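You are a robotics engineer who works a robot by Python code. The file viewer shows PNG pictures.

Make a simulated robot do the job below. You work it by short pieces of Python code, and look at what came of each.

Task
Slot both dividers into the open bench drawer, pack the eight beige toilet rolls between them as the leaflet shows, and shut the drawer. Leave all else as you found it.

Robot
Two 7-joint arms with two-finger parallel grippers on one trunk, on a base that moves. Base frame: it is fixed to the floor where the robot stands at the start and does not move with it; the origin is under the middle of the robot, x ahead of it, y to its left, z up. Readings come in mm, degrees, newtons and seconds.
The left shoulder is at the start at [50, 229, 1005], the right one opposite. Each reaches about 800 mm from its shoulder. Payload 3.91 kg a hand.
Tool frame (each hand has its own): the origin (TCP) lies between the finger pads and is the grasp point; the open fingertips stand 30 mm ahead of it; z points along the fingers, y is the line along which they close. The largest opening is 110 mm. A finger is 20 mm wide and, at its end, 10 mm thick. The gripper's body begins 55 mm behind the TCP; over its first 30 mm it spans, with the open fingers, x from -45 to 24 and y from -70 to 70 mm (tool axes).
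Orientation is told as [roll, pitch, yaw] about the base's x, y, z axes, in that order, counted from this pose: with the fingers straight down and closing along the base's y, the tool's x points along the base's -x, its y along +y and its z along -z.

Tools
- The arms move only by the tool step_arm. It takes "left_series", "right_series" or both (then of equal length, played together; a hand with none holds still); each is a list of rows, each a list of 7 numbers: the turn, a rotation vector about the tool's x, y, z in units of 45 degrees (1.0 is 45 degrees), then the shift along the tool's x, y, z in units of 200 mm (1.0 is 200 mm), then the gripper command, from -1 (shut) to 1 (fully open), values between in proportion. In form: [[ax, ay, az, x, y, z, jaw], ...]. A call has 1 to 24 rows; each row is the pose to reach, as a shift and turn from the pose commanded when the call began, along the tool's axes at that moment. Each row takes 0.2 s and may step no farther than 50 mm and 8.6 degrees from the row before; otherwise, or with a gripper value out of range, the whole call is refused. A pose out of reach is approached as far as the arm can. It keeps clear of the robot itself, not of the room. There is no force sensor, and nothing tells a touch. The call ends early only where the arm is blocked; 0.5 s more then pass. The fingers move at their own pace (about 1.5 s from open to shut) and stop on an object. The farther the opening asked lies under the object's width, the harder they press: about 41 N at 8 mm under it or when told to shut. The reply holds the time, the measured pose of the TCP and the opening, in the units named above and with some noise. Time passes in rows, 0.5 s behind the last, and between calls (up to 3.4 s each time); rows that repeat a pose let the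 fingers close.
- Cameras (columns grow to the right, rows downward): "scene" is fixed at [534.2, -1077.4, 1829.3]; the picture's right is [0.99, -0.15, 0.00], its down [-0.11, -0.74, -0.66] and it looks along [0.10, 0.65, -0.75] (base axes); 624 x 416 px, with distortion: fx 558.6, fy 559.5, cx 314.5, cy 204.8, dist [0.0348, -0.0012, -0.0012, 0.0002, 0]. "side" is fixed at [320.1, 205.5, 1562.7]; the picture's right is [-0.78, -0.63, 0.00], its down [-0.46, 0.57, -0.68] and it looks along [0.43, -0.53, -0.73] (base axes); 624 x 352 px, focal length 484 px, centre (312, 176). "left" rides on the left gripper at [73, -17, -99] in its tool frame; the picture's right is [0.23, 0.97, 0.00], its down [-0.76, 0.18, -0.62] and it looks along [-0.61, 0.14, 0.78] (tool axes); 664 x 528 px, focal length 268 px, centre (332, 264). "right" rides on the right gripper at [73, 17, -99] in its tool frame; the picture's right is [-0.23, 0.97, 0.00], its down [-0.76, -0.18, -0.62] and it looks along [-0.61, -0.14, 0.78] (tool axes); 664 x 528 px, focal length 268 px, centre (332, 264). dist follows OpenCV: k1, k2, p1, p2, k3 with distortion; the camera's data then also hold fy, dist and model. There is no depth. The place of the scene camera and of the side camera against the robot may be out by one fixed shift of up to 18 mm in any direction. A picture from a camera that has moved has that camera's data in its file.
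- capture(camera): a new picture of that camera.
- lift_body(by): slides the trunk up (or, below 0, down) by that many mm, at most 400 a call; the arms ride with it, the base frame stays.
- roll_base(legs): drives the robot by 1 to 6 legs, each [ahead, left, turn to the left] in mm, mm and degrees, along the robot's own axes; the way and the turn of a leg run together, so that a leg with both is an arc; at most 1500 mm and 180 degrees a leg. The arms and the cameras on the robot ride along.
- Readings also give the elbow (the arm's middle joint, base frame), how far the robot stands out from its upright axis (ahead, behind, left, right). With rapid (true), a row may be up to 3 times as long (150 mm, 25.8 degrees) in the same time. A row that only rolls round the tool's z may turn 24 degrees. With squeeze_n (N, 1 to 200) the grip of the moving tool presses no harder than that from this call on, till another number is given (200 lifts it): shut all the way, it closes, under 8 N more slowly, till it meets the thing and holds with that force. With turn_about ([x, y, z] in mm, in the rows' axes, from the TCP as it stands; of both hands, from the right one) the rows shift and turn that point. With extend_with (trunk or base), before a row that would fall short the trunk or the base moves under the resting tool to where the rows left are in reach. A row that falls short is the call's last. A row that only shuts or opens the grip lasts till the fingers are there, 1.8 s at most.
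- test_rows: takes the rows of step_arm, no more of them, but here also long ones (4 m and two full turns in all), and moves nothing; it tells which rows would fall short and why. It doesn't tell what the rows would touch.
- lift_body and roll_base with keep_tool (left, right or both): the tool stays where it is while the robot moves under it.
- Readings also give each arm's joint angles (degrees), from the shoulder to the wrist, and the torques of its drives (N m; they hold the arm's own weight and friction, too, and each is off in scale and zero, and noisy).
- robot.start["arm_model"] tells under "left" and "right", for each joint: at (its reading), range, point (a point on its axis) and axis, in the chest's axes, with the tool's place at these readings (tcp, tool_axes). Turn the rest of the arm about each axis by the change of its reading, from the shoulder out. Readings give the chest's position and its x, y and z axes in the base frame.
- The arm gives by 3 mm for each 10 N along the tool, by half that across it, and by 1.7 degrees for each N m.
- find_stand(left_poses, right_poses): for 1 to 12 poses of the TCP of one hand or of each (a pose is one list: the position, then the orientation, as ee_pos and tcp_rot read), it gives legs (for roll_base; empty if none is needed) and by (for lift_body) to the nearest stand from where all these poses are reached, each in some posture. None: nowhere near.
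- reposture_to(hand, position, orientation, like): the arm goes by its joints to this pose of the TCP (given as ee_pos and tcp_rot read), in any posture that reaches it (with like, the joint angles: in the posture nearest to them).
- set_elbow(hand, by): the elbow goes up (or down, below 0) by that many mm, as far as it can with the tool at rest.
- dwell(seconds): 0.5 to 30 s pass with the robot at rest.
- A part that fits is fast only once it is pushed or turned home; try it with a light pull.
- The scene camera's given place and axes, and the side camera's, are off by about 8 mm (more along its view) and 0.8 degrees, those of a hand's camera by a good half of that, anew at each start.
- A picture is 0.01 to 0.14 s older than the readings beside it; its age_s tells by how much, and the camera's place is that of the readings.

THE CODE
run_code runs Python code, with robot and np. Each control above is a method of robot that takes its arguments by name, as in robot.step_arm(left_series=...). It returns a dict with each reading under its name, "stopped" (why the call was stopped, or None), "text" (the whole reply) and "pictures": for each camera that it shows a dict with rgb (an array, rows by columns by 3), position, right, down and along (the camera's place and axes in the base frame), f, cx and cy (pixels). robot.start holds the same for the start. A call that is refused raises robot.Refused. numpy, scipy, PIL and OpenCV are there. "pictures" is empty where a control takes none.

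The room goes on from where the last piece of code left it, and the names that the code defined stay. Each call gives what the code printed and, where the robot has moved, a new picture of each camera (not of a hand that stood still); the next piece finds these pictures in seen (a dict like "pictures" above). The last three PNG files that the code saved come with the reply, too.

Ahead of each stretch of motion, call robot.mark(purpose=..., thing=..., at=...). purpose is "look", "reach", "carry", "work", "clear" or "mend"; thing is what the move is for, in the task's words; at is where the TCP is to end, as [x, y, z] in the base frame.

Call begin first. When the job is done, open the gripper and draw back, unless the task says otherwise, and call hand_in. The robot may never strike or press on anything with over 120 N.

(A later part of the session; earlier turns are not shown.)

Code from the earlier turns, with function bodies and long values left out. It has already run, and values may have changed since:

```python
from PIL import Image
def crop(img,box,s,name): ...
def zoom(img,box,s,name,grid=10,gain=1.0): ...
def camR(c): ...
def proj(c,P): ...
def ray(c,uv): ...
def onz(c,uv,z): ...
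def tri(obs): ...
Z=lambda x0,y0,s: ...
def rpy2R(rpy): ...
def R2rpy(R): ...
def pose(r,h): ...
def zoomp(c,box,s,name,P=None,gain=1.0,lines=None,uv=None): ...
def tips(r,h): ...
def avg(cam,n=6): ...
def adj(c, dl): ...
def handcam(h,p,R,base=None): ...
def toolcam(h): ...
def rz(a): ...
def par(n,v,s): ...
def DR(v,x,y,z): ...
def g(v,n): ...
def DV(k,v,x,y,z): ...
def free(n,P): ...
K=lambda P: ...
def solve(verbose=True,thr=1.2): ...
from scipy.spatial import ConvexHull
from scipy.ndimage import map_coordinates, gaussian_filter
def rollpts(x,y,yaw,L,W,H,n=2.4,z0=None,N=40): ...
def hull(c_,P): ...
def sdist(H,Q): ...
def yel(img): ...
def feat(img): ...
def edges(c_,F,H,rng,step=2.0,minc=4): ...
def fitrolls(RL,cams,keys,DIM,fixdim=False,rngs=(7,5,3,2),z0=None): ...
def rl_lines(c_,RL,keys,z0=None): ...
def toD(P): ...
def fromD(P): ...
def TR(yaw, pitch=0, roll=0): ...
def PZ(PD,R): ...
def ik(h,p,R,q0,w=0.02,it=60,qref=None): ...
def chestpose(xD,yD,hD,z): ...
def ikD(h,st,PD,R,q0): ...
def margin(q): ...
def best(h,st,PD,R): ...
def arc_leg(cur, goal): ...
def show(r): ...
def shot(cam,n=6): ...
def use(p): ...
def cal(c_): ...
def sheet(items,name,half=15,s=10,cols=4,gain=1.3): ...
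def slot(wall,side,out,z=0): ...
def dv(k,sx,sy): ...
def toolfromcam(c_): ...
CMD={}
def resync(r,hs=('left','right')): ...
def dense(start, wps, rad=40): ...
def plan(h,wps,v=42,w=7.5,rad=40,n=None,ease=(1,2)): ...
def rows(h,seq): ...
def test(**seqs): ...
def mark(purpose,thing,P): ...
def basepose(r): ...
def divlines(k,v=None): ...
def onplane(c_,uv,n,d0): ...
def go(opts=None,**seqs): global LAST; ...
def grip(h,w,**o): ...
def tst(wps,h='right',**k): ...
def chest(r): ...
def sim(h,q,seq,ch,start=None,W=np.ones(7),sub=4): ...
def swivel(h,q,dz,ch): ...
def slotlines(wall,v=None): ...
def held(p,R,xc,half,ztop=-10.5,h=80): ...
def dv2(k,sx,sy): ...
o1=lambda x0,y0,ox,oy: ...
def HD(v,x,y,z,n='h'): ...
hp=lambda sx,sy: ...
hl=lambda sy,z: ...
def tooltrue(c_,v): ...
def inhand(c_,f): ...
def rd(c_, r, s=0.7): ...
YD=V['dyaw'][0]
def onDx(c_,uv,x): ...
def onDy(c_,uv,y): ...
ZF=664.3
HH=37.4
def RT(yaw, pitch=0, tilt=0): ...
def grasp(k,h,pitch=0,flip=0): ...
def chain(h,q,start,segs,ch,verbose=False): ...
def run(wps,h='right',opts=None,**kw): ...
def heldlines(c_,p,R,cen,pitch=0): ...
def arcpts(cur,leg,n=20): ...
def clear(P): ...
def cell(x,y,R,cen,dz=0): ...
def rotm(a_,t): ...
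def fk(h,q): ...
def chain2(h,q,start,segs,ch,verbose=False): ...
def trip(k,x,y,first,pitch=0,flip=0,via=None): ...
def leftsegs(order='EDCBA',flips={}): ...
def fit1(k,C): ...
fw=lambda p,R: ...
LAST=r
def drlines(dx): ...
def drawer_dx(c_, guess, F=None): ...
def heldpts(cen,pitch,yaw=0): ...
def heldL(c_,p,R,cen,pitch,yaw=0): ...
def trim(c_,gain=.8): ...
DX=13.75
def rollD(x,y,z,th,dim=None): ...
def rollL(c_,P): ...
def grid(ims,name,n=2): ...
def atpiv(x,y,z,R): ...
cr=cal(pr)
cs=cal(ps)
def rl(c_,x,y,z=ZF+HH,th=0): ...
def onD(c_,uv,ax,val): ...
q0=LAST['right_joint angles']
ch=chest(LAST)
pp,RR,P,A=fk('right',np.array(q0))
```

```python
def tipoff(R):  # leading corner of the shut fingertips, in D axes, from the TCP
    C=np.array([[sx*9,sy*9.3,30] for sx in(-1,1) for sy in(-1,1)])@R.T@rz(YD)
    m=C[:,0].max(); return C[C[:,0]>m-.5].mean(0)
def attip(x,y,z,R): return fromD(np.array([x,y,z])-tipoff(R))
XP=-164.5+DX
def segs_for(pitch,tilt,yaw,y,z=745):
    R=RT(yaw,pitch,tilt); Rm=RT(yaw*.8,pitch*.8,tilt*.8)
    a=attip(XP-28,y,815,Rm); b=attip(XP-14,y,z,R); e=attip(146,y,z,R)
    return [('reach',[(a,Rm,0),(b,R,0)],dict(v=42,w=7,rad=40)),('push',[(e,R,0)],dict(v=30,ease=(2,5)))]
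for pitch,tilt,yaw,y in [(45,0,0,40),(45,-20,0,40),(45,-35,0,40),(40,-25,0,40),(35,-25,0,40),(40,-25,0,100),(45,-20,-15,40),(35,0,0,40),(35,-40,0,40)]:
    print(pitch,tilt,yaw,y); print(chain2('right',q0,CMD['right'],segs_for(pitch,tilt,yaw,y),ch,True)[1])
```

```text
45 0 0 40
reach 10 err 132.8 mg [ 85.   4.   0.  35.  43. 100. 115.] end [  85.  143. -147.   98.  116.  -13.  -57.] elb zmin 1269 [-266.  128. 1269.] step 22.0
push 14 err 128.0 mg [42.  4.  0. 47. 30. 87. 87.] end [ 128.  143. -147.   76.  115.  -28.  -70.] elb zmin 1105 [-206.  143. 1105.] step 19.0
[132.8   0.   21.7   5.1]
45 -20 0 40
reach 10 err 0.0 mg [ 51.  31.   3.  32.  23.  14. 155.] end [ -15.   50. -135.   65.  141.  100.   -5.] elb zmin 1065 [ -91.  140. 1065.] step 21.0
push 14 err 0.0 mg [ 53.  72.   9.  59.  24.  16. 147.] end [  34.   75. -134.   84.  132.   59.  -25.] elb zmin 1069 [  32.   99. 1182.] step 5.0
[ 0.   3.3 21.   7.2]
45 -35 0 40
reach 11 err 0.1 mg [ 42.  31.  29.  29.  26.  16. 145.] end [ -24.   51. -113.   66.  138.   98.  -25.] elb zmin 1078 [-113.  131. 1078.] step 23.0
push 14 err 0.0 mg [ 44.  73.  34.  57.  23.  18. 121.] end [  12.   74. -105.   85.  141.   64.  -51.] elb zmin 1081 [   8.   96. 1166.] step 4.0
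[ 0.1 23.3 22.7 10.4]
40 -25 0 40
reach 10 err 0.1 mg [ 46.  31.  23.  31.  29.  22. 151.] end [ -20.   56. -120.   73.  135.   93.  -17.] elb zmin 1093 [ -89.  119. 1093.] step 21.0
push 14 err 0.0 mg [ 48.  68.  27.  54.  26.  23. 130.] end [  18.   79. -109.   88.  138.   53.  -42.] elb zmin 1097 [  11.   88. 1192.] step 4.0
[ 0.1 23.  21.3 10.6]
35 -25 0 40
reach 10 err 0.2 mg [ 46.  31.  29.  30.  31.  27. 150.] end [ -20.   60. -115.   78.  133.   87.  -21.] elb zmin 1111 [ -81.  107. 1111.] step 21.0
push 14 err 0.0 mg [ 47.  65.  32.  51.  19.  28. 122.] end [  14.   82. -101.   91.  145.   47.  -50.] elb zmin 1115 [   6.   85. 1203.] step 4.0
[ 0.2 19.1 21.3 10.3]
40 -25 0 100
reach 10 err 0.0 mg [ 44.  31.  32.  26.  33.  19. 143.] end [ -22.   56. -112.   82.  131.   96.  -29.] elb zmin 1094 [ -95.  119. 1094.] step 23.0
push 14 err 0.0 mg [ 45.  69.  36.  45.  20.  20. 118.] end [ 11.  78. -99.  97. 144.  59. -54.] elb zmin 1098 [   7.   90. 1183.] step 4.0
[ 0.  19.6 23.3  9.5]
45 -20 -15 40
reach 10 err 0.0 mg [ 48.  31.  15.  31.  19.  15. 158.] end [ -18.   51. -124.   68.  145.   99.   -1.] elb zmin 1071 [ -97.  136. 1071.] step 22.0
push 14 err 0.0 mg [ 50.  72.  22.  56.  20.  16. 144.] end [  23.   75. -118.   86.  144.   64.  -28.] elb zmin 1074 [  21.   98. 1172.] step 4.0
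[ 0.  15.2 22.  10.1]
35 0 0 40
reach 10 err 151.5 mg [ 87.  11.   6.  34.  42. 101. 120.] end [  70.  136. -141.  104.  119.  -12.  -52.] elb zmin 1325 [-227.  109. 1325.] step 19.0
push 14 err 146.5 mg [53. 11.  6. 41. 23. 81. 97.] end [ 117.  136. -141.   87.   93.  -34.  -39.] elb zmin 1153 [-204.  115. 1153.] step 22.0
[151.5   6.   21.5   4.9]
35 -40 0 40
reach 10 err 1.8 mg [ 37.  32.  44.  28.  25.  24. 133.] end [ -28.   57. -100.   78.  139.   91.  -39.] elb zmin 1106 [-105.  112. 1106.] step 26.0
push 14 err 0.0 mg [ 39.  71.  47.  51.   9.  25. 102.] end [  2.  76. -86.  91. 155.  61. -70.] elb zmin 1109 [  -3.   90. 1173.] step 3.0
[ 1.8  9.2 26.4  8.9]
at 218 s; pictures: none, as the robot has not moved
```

```python
Rp=RT(0,40,-28); Rm=RT(0,31,-25); yP=40; zP=745
a=attip(XP-30,yP,818,Rm); b=attip(XP-14,yP,zP,Rp); e=attip(146,yP,zP,Rp)
s1=plan('right',[(a,Rm,0),(b,Rp,0)],v=34,w=5.5,rad=40,ease=(1,2))
def handpts(w):
    F=[[sx*10,sy*(w/2+t),z] for sx in(-1,1) for sy in(-1,1) for t,z in((0,30),(9.3,30),(14,2),(14,-30),(14,-55))]
    B=[[x,y,z] for x in(-45,-10,24) for y in(-70,-35,0,35,70) for z in(-55,-85)]+[[-60,y,z] for y in(-30,30) for z in(-65,-120)]
    C=[[73+sx*15,17+sy*15,-99+sz*15] for sx in(-1,1) for sy in(-1,1) for sz in(-1,1)]
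    return np.array(F+B+C,float)
def boxd(P,lo,hi): return np.linalg.norm(np.maximum(0,np.maximum(np.array(lo)-P,P-np.array(hi))),axis=1).min()
for p,R,w in s1:
    P=np.array([toD(q) for q in handpts(max(w,0))@R.T+p])
    print(toD(p).round(),round(w),'drawer',round(boxd(P,[XP,-214,640],[160,214,769.5]),1),'handle',round(boxd(P,[XP-40,-81,698],[XP,81,708]),1))
P=np.array([toD(q) for q in handpts(0)@Rp.T+e]); print('end: bench',boxd(P,[144,-900,775],[800,900,800]))
print(robot.test_rows(right_series=rows('right',s1))['text'])
print(chain2('right',q0,CMD['right'],[('reach',[(a,Rm,0),(b,Rp,0)],dict(v=34,w=5.5,rad=40)),('push',[(e,Rp,0)],dict(v=30,ease=(2,5)))],ch,True)[1])
print(robot.test_rows(right_series=rows('right',s1+[(e,Rp,0)]))['text'])
```

```text
[ 42.  47. 899.] 51 drawer 98.1 handle 243.1
[  9.  47. 891.] 45 drawer 87.8 handle 213.3
[-24.  48. 882.] 38 drawer 78.1 handle 185.0
[-57.  48. 874.] 31 drawer 69.0 handle 158.9
[-89.  48. 866.] 24 drawer 60.5 handle 136.0
[-122.   48.  858.] 17 drawer 52.6 handle 117.9
[-155.   49.  849.] 10 drawer 45.4 handle 106.9
[-175.   49.  843.] 3 drawer 45.2 handle 102.7
[-195.   49.  827.] 0 drawer 40.1 handle 86.9
[-197.   48.  793.] 0 drawer 20.3 handle 54.2
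[-193.   48.  771.] 0 drawer 15.4 handle 32.4
[-191.   48.  760.] 0 drawer 13.2 handle 21.9
end: bench 15.728655851527243
every row is in reach
reach 12 err 0.5 mg [ 36.  31.  40.  29.  35.  25. 146.] end [ -29.   57. -104.   73.  129.   90.  -24.] elb zmin 1108 [-107.  111. 1108.] step 23.0
push 14 err 0.0 mg [ 39.  68.  43.  54.  24.  26. 123.] end [  3.  79. -91.  88. 140.  53. -49.] elb zmin 1112 [  -3.   86. 1188.] step 4.0
[ 0.5 23.9 23.  10.2]
every row is in reach
at 218 s; pictures: scene, side
```

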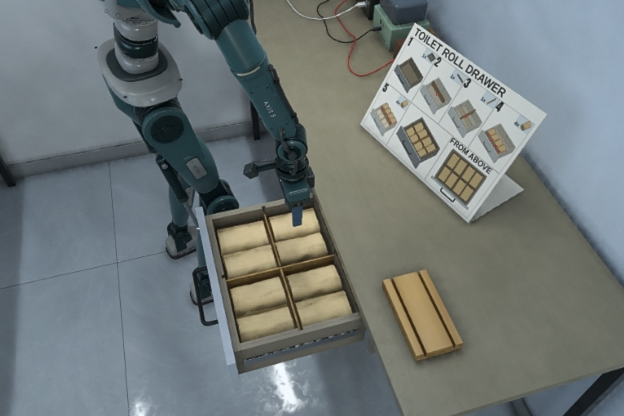

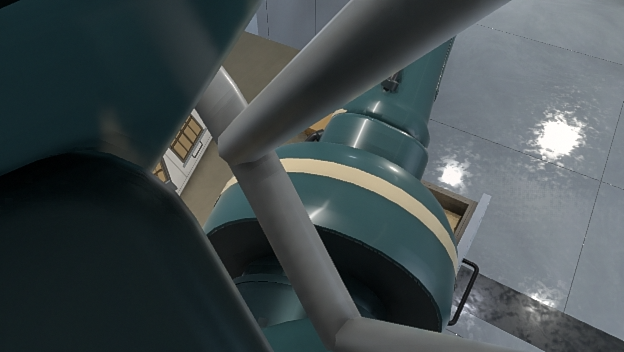

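```python
mark('reach','bench drawer',b)
r=go(right=s1)
pr=shot('right',4); cr=cal(pr); ps=shot('scene',4); cs=cal(ps)
p_,R_=toolfromcam(pr); print(toD(p_), toD(b), 'dx',drawer_dx(cs,DX)+.25)
zoomp(cr,(0,0,664,528),1.5,'r_now.png',gain=1.2)
```

```text
right D [-189.88   48.    756.9 ] err [ 1.05 -0.07 -3.28] [ 0.05 -0.22 -0.11] w 11.4 q [-29.0, 57.2, -103.1, 72.6, 129.1, 89.4, -24.2] tq [-5.46, 6.78, -3.58, 1.23, 0.28, 0.5, -0.05] chest 1266.3
[-188.43   47.21  758.32] [-190.93   48.07  760.18] dx 13.75
at 222 s; pictures: scene, right, side, r_now.png
```

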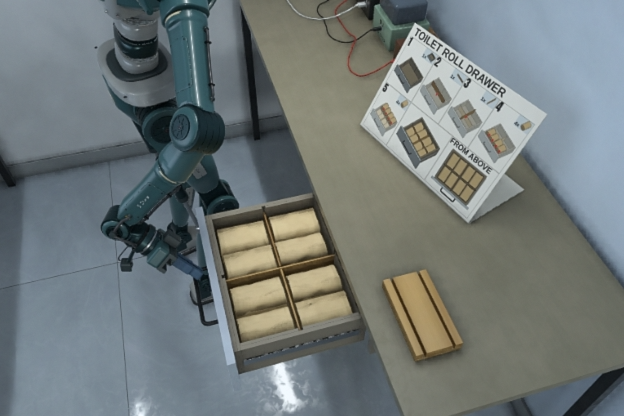

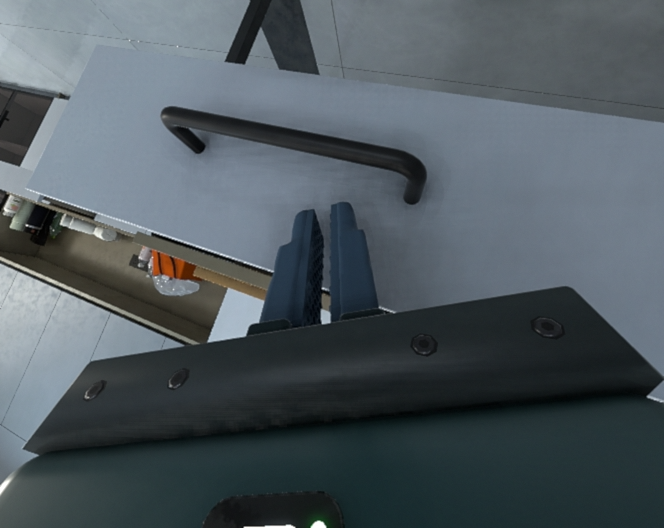

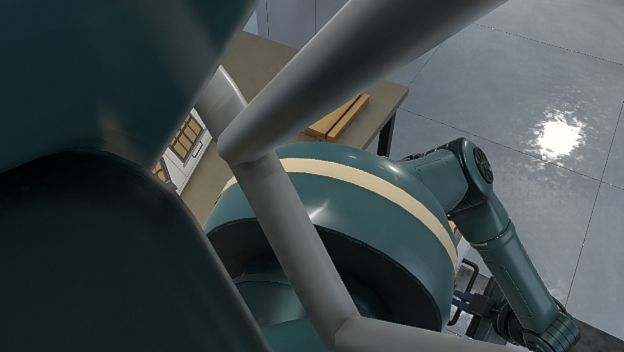

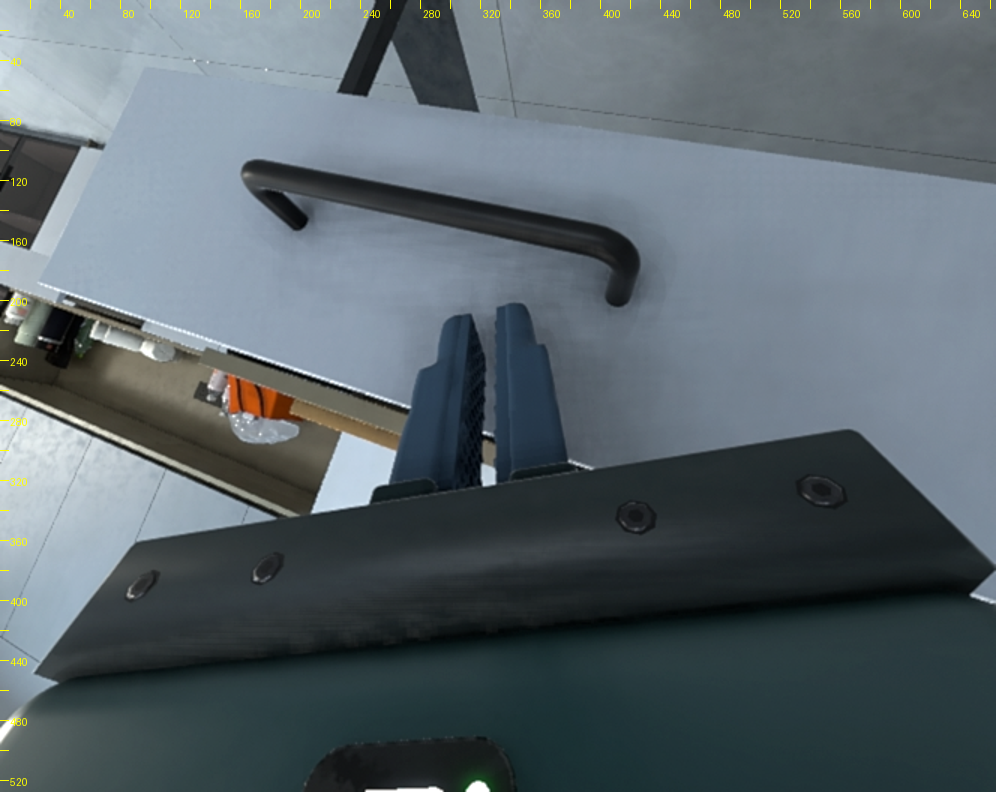

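```python
trim(pr)
e=attip(144.5,yP,zP,Rp)
s2=plan('right',[(e,Rp,0)],v=30,ease=(4,6))
print([round(toD(p)[0]) for p,_,_ in s2])
print(robot.test_rows(right_series=rows('right',s2))['text'])
mark('work','bench drawer',e)
r=go(right=s2)
pr=shot('right',6); cr=cal(pr); ps=shot('scene',6); cs=cal(ps)
p_,R_=toolfromcam(pr); print(toD(p_), toD(e))
zoomp(cr,(0,0,664,528),1.5,'r_now.png',gain=1.3)
zoomp(cs,(270,170,410,380),5,'s_now.png',gain=1.3)
```

```text
mean err [ 1.77 -0.47 -2.57]
[-183, -173, -156, -133, -105, -77, -49, -20, 8, 35, 60, 80, 95, 108, 115, 118]
every row is in reach
right D [116.16  48.23 759.8 ] err [-2.17  0.15 -0.38] [ 0.05 -0.22 -0.11] w 0.1 q [0.0, 79.1, -88.6, 88.9, 139.7, 53.7, -49.4] tq [0.57, 9.86, 0.89, -0.52, -0.21, 0.6, 0.02] chest 1266.5
[115.42  47.31 761.16] [118.32  48.07 760.18]
at 226 s; pictures: scene, right, side, r_now.png, s_now.png
```

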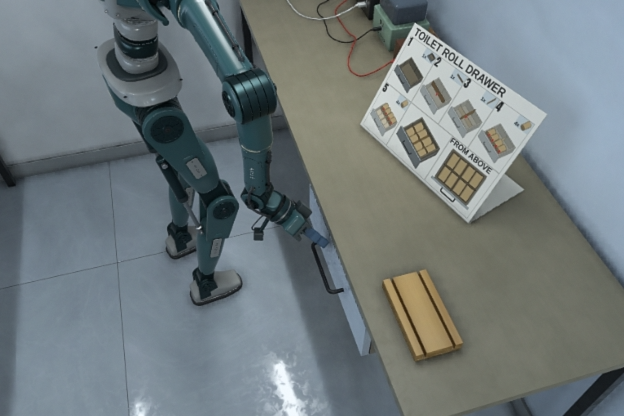

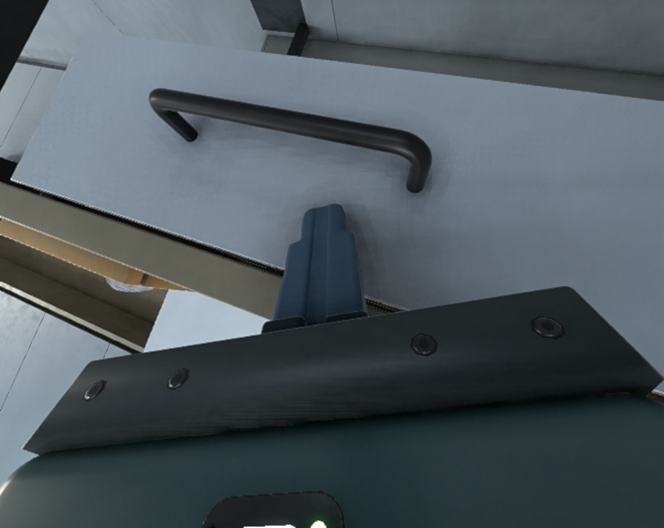

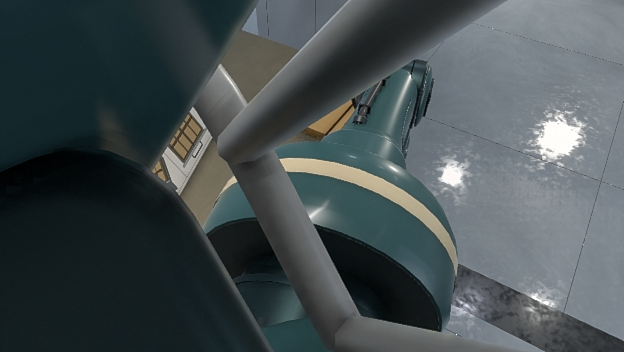

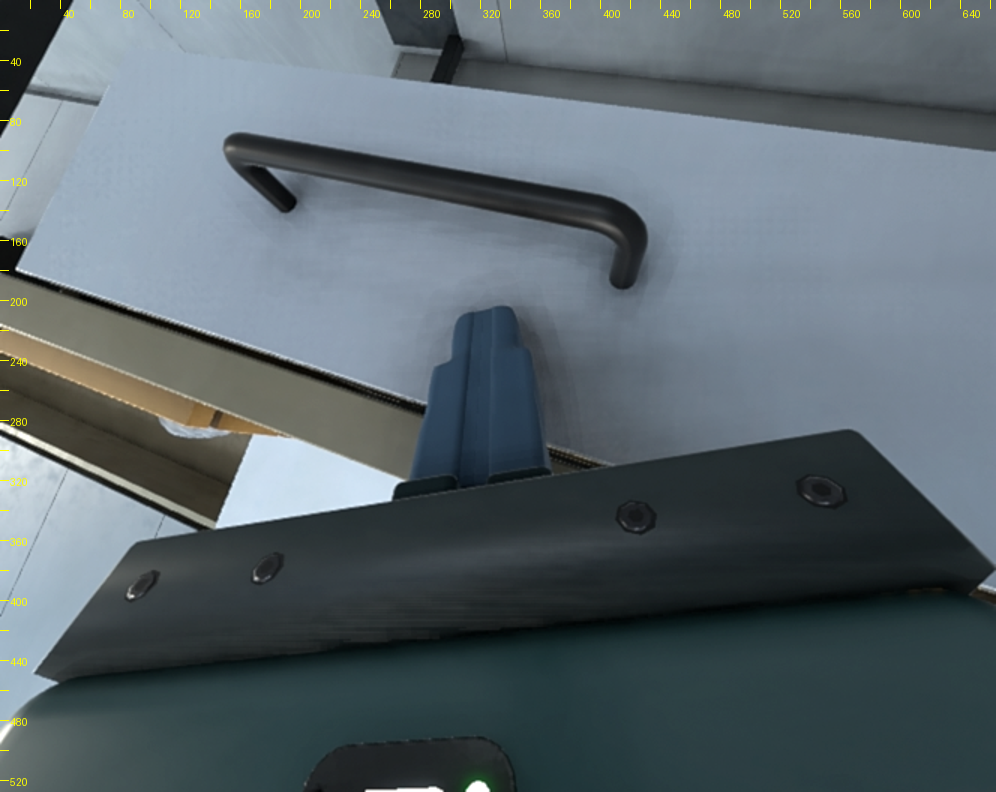

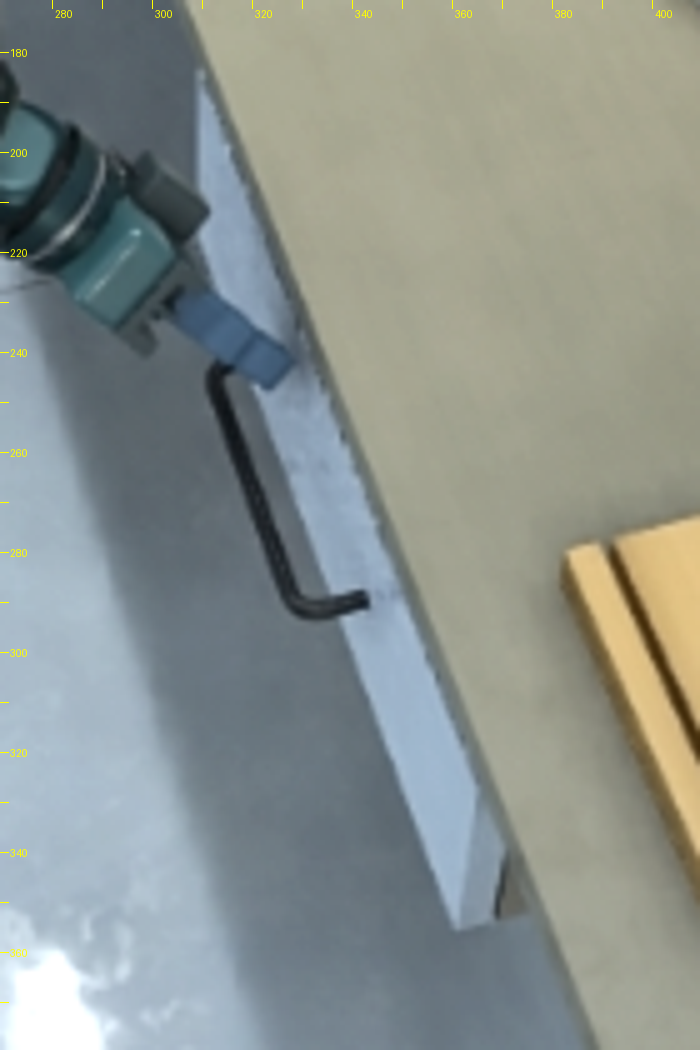

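```python
ps0=shot('scene',12); cs0=cal(ps0); pr0=pr; cr0=cr; p0_=p_.copy(); tq0=np.array(LAST['right_joint torques'])
zoomp(cs0,(350,320,390,362),22,'a.png',gain=1.4)
G=ps0['rgb'].astype(float).mean(2)
print(G[343:353,364:375].round())
def handle_dx(c_):
    G=gaussian_filter(c_['rgb'].astype(float).mean(2),.5); o=[]
    for dx in np.arange(295,325,.25):
        q=proj(c_,np.array([fromD([-199.5+dx,y,703]) for y in np.linspace(-55,55,60)])); o.append((map_coordinates(G,[q[:,1]-.5,q[:,0]-.5],order=1).mean(),dx))
    o=np.array(o); w=np.maximum(0,o[:,0].min()+12-o[:,0]); return (w*o[:,1]).sum()/w.sum()
print('handle dx',handle_dx(cs0))
```

```text
[[117. 114. 114. 115. 116. 117.  70.  63.  77.  77.  80.]
 [116. 114. 115. 115. 117. 116.  58.  62.  76.  77.  78.]
 [115. 115. 115. 114. 116. 109.  51.  65.  73.  78.  81.]
 [115. 114. 115. 115. 117. 100.  50.  70.  73.  78.  86.]
 [115. 114. 114. 116. 115.  79.  47.  73.  73.  76.  86.]
 [115. 115. 114. 116. 115.  67.  49.  73.  73.  74.  87.]
 [115. 115. 114. 115. 114.  55.  61.  74.  74.  74.  79.]
 [115. 115. 115. 115. 108.  48.  73.  75.  74.  74.  75.]
 [113. 115. 115. 115.  99.  45.  75.  75.  75.  76.  76.]
 [112. 114. 116. 116.  91.  46.  76.  77.  76.  78.  82.]]
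handle dx 310.81194752490325
at 226 s; pictures: a.png
```

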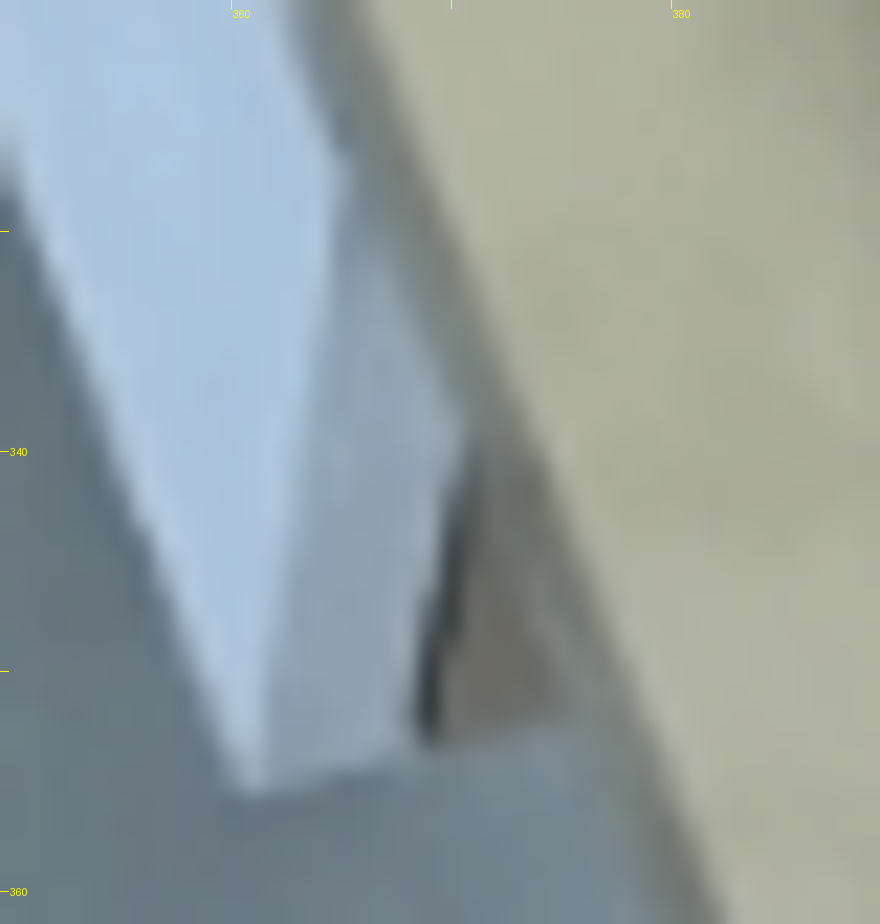

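```python
e2=e+rz(YD)@[5,0,0]
mark('work','bench drawer',e2)
r=go(right=[(e+rz(YD)@[d,0,0],Rp,0) for d in (2.5,5)])
pr=shot('right',6); cr=cal(pr); ps=shot('scene',12); cs=cal(ps)
p_,R_=toolfromcam(pr); print(toD(p_), 'moved',toD(p_)-toD(p0_), 'dtq',np.array(LAST['right_joint torques'])-tq0,'handle dx',handle_dx(cs))
zoomp(cs,(350,320,390,362),22,'a.png',gain=1.4)
print(ps['rgb'].astype(float).mean(2)[343:353,364:375].round())
```

```text
right D [118.87  49.8  760.5 ] err [-4.45  1.73  0.32] [ 0.06  0.   -0.25] w 0.1 q [0.3, 79.1, -88.4, 88.9, 140.1, 53.3, -49.9] tq [3.19, 9.71, 3.46, -0.3, -0.56, 0.71, -0.07] chest 1266.5
[119.09  48.66 761.96] moved [3.67 1.35 0.79] dtq [ 2.62 -0.15  2.57  0.22 -0.35  0.11 -0.09] handle dx 310.81795900993393
[[115. 114. 113. 113. 115. 115.  70.  63.  77.  77.  80.]
 [115. 113. 114. 114. 115. 115.  58.  63.  75.  77.  78.]
 [115. 114. 115. 113. 115. 107.  52.  65.  73.  78.  81.]
 [114. 114. 114. 114. 116. 100.  51.  71.  72.  78.  86.]
 [114. 114. 114. 115. 114.  79.  47.  72.  73.  75.  86.]
 [115. 114. 113. 115. 116.  67.  49.  72.  73.  74.  86.]
 [115. 115. 114. 115. 114.  55.  62.  73.  74.  73.  78.]
 [116. 115. 114. 114. 106.  47.  71.  75.  74.  74.  75.]
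 [113. 114. 114. 114.  98.  45.  74.  75.  74.  75.  76.]
 [111. 113. 114. 114.  91.  46.  75.  76.  75.  77.  81.]]
at 227 s; pictures: scene, side, a.png
```

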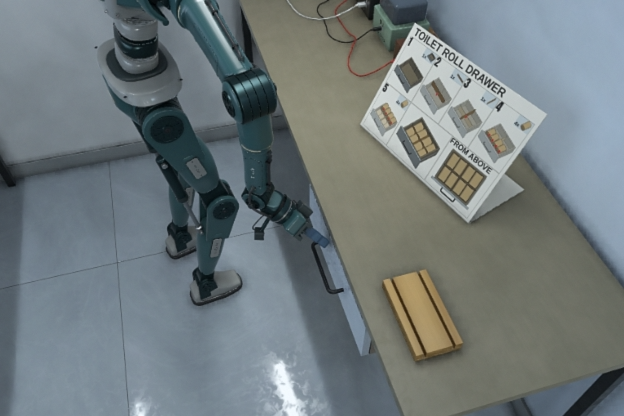

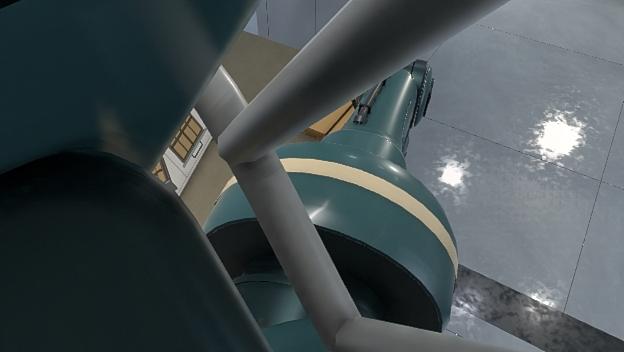

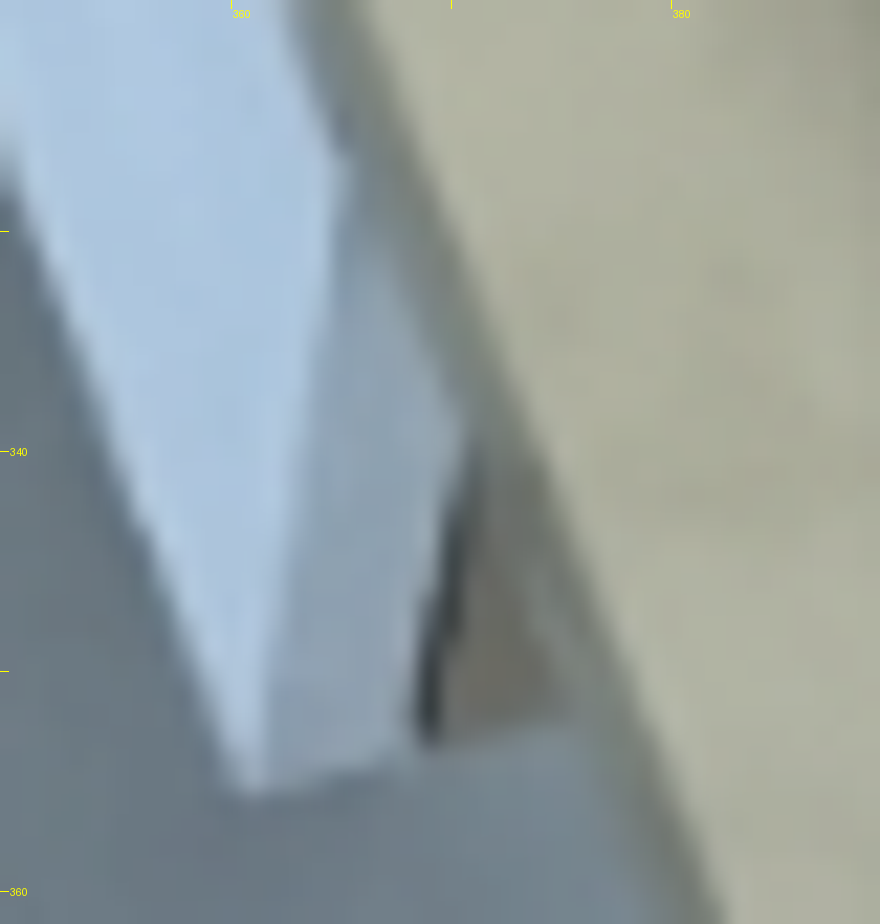

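```python
c1=e2+rz(YD)@[-45,0,28]; c2=e2+rz(YD)@[-150,25,105]
s3=plan('right',[(c1,Rp,0),(c2,Rp,110)],v=34,rad=20,ease=(1,2))
XP=146.3
for p,R,w in s3:
    P=np.array([toD(q) for q in handpts(max(w,0))@R.T+p])
    print(toD(p).round(),round(w),'bench',round(boxd(P,[144,-900,775],[800,900,800]),1),'handle',round(boxd(P,[XP-40,-81,698],[XP,81,708]),1))
t=robot.test_rows(right_series=rows('right',s3))['text']; print(t); assert 'every row' in t
mark('clear','bench drawer',c2)
r=go(right=s3)
ps=shot('scene',12); cs=cal(ps); print('handle dx',handle_dx(cs))
s0=robot.start['pictures']['scene']['rgb']
im=Image.new('RGB',(624*2,416)); im.paste(Image.fromarray(np.asarray(s0).astype(np.uint8)),(0,0)); im.paste(Image.fromarray(np.clip(ps['rgb'],0,255).astype(np.uint8)),(624,0)); im.save('a.png')
d=np.abs(np.asarray(s0).astype(float)-ps['rgb']).mean(2); Image.fromarray(np.clip(d*4,0,255).astype(np.uint8)).resize((1248,832)).save('b.png')
```

```text
[109.  48. 769.] 0 bench 18.0 handle 30.8
[ 80.  49. 787.] 0 bench 36.8 handle 51.1
[ 53.  54. 807.] 26 bench 63.9 handle 74.7
[ 26.  60. 826.] 54 bench 90.7 handle 101.6
[ -0.  67. 846.] 82 bench 117.7 handle 129.6
[-18.  71. 859.] 101 bench 136.3 handle 150.0
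[-27.  73. 865.] 110 bench 145.2 handle 159.9
every row is in reach
right D [-28.    72.04 867.7 ] err [-1.32 -1.03  2.52] [ 0.21  0.28 -0.08] w 110.2 q [-15.4, 91.0, -99.4, 114.2, 128.7, 80.5, -40.9] tq [-1.4, 8.28, -2.44, 0.99, -0.03, 0.56, -0.01] chest 1266.5
handle dx 310.80879878816603
at 228 s; pictures: scene, right, side, a.png, b.png
```

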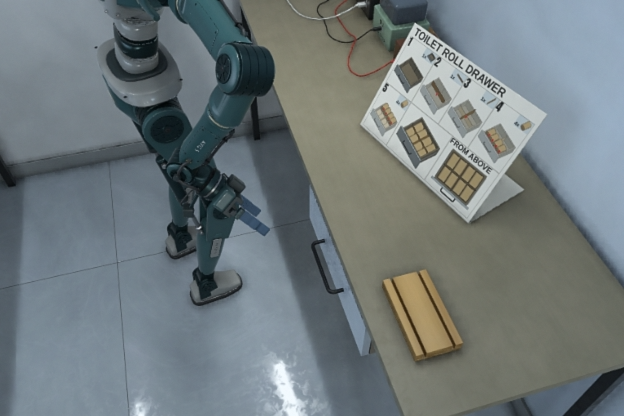

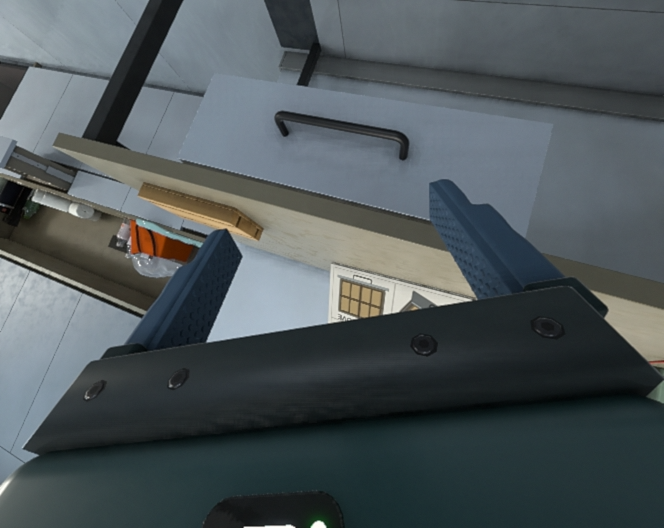

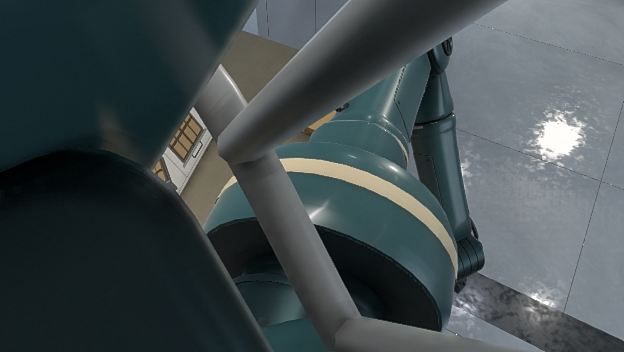

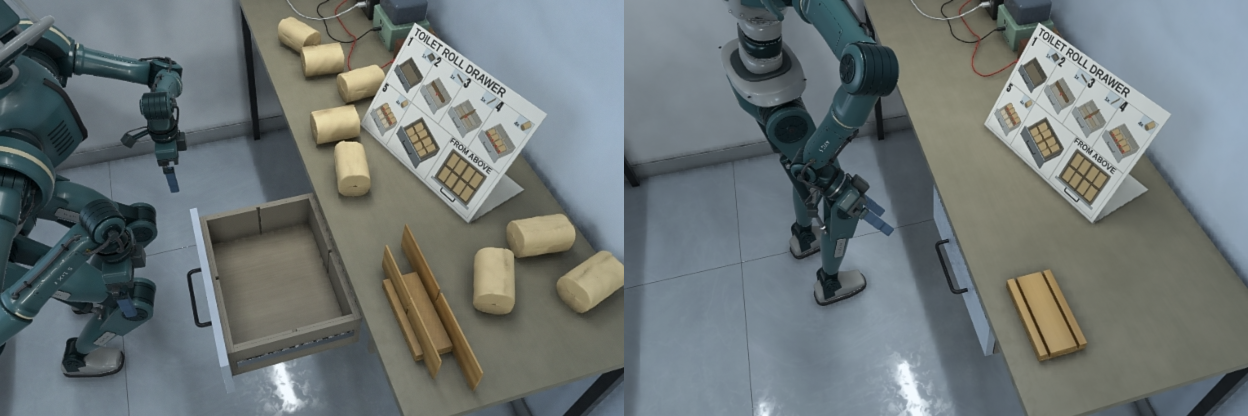

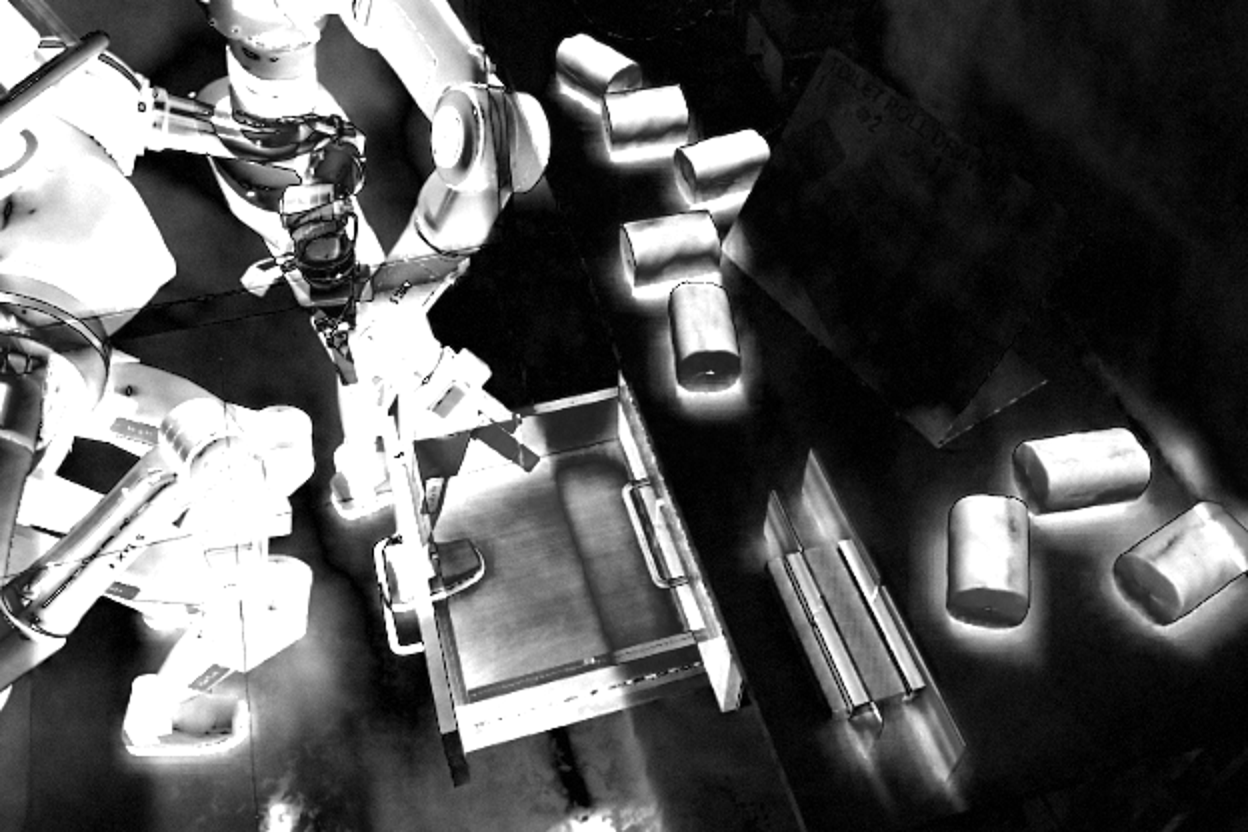

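Request:
hand_in()

```text
Handed in.
```

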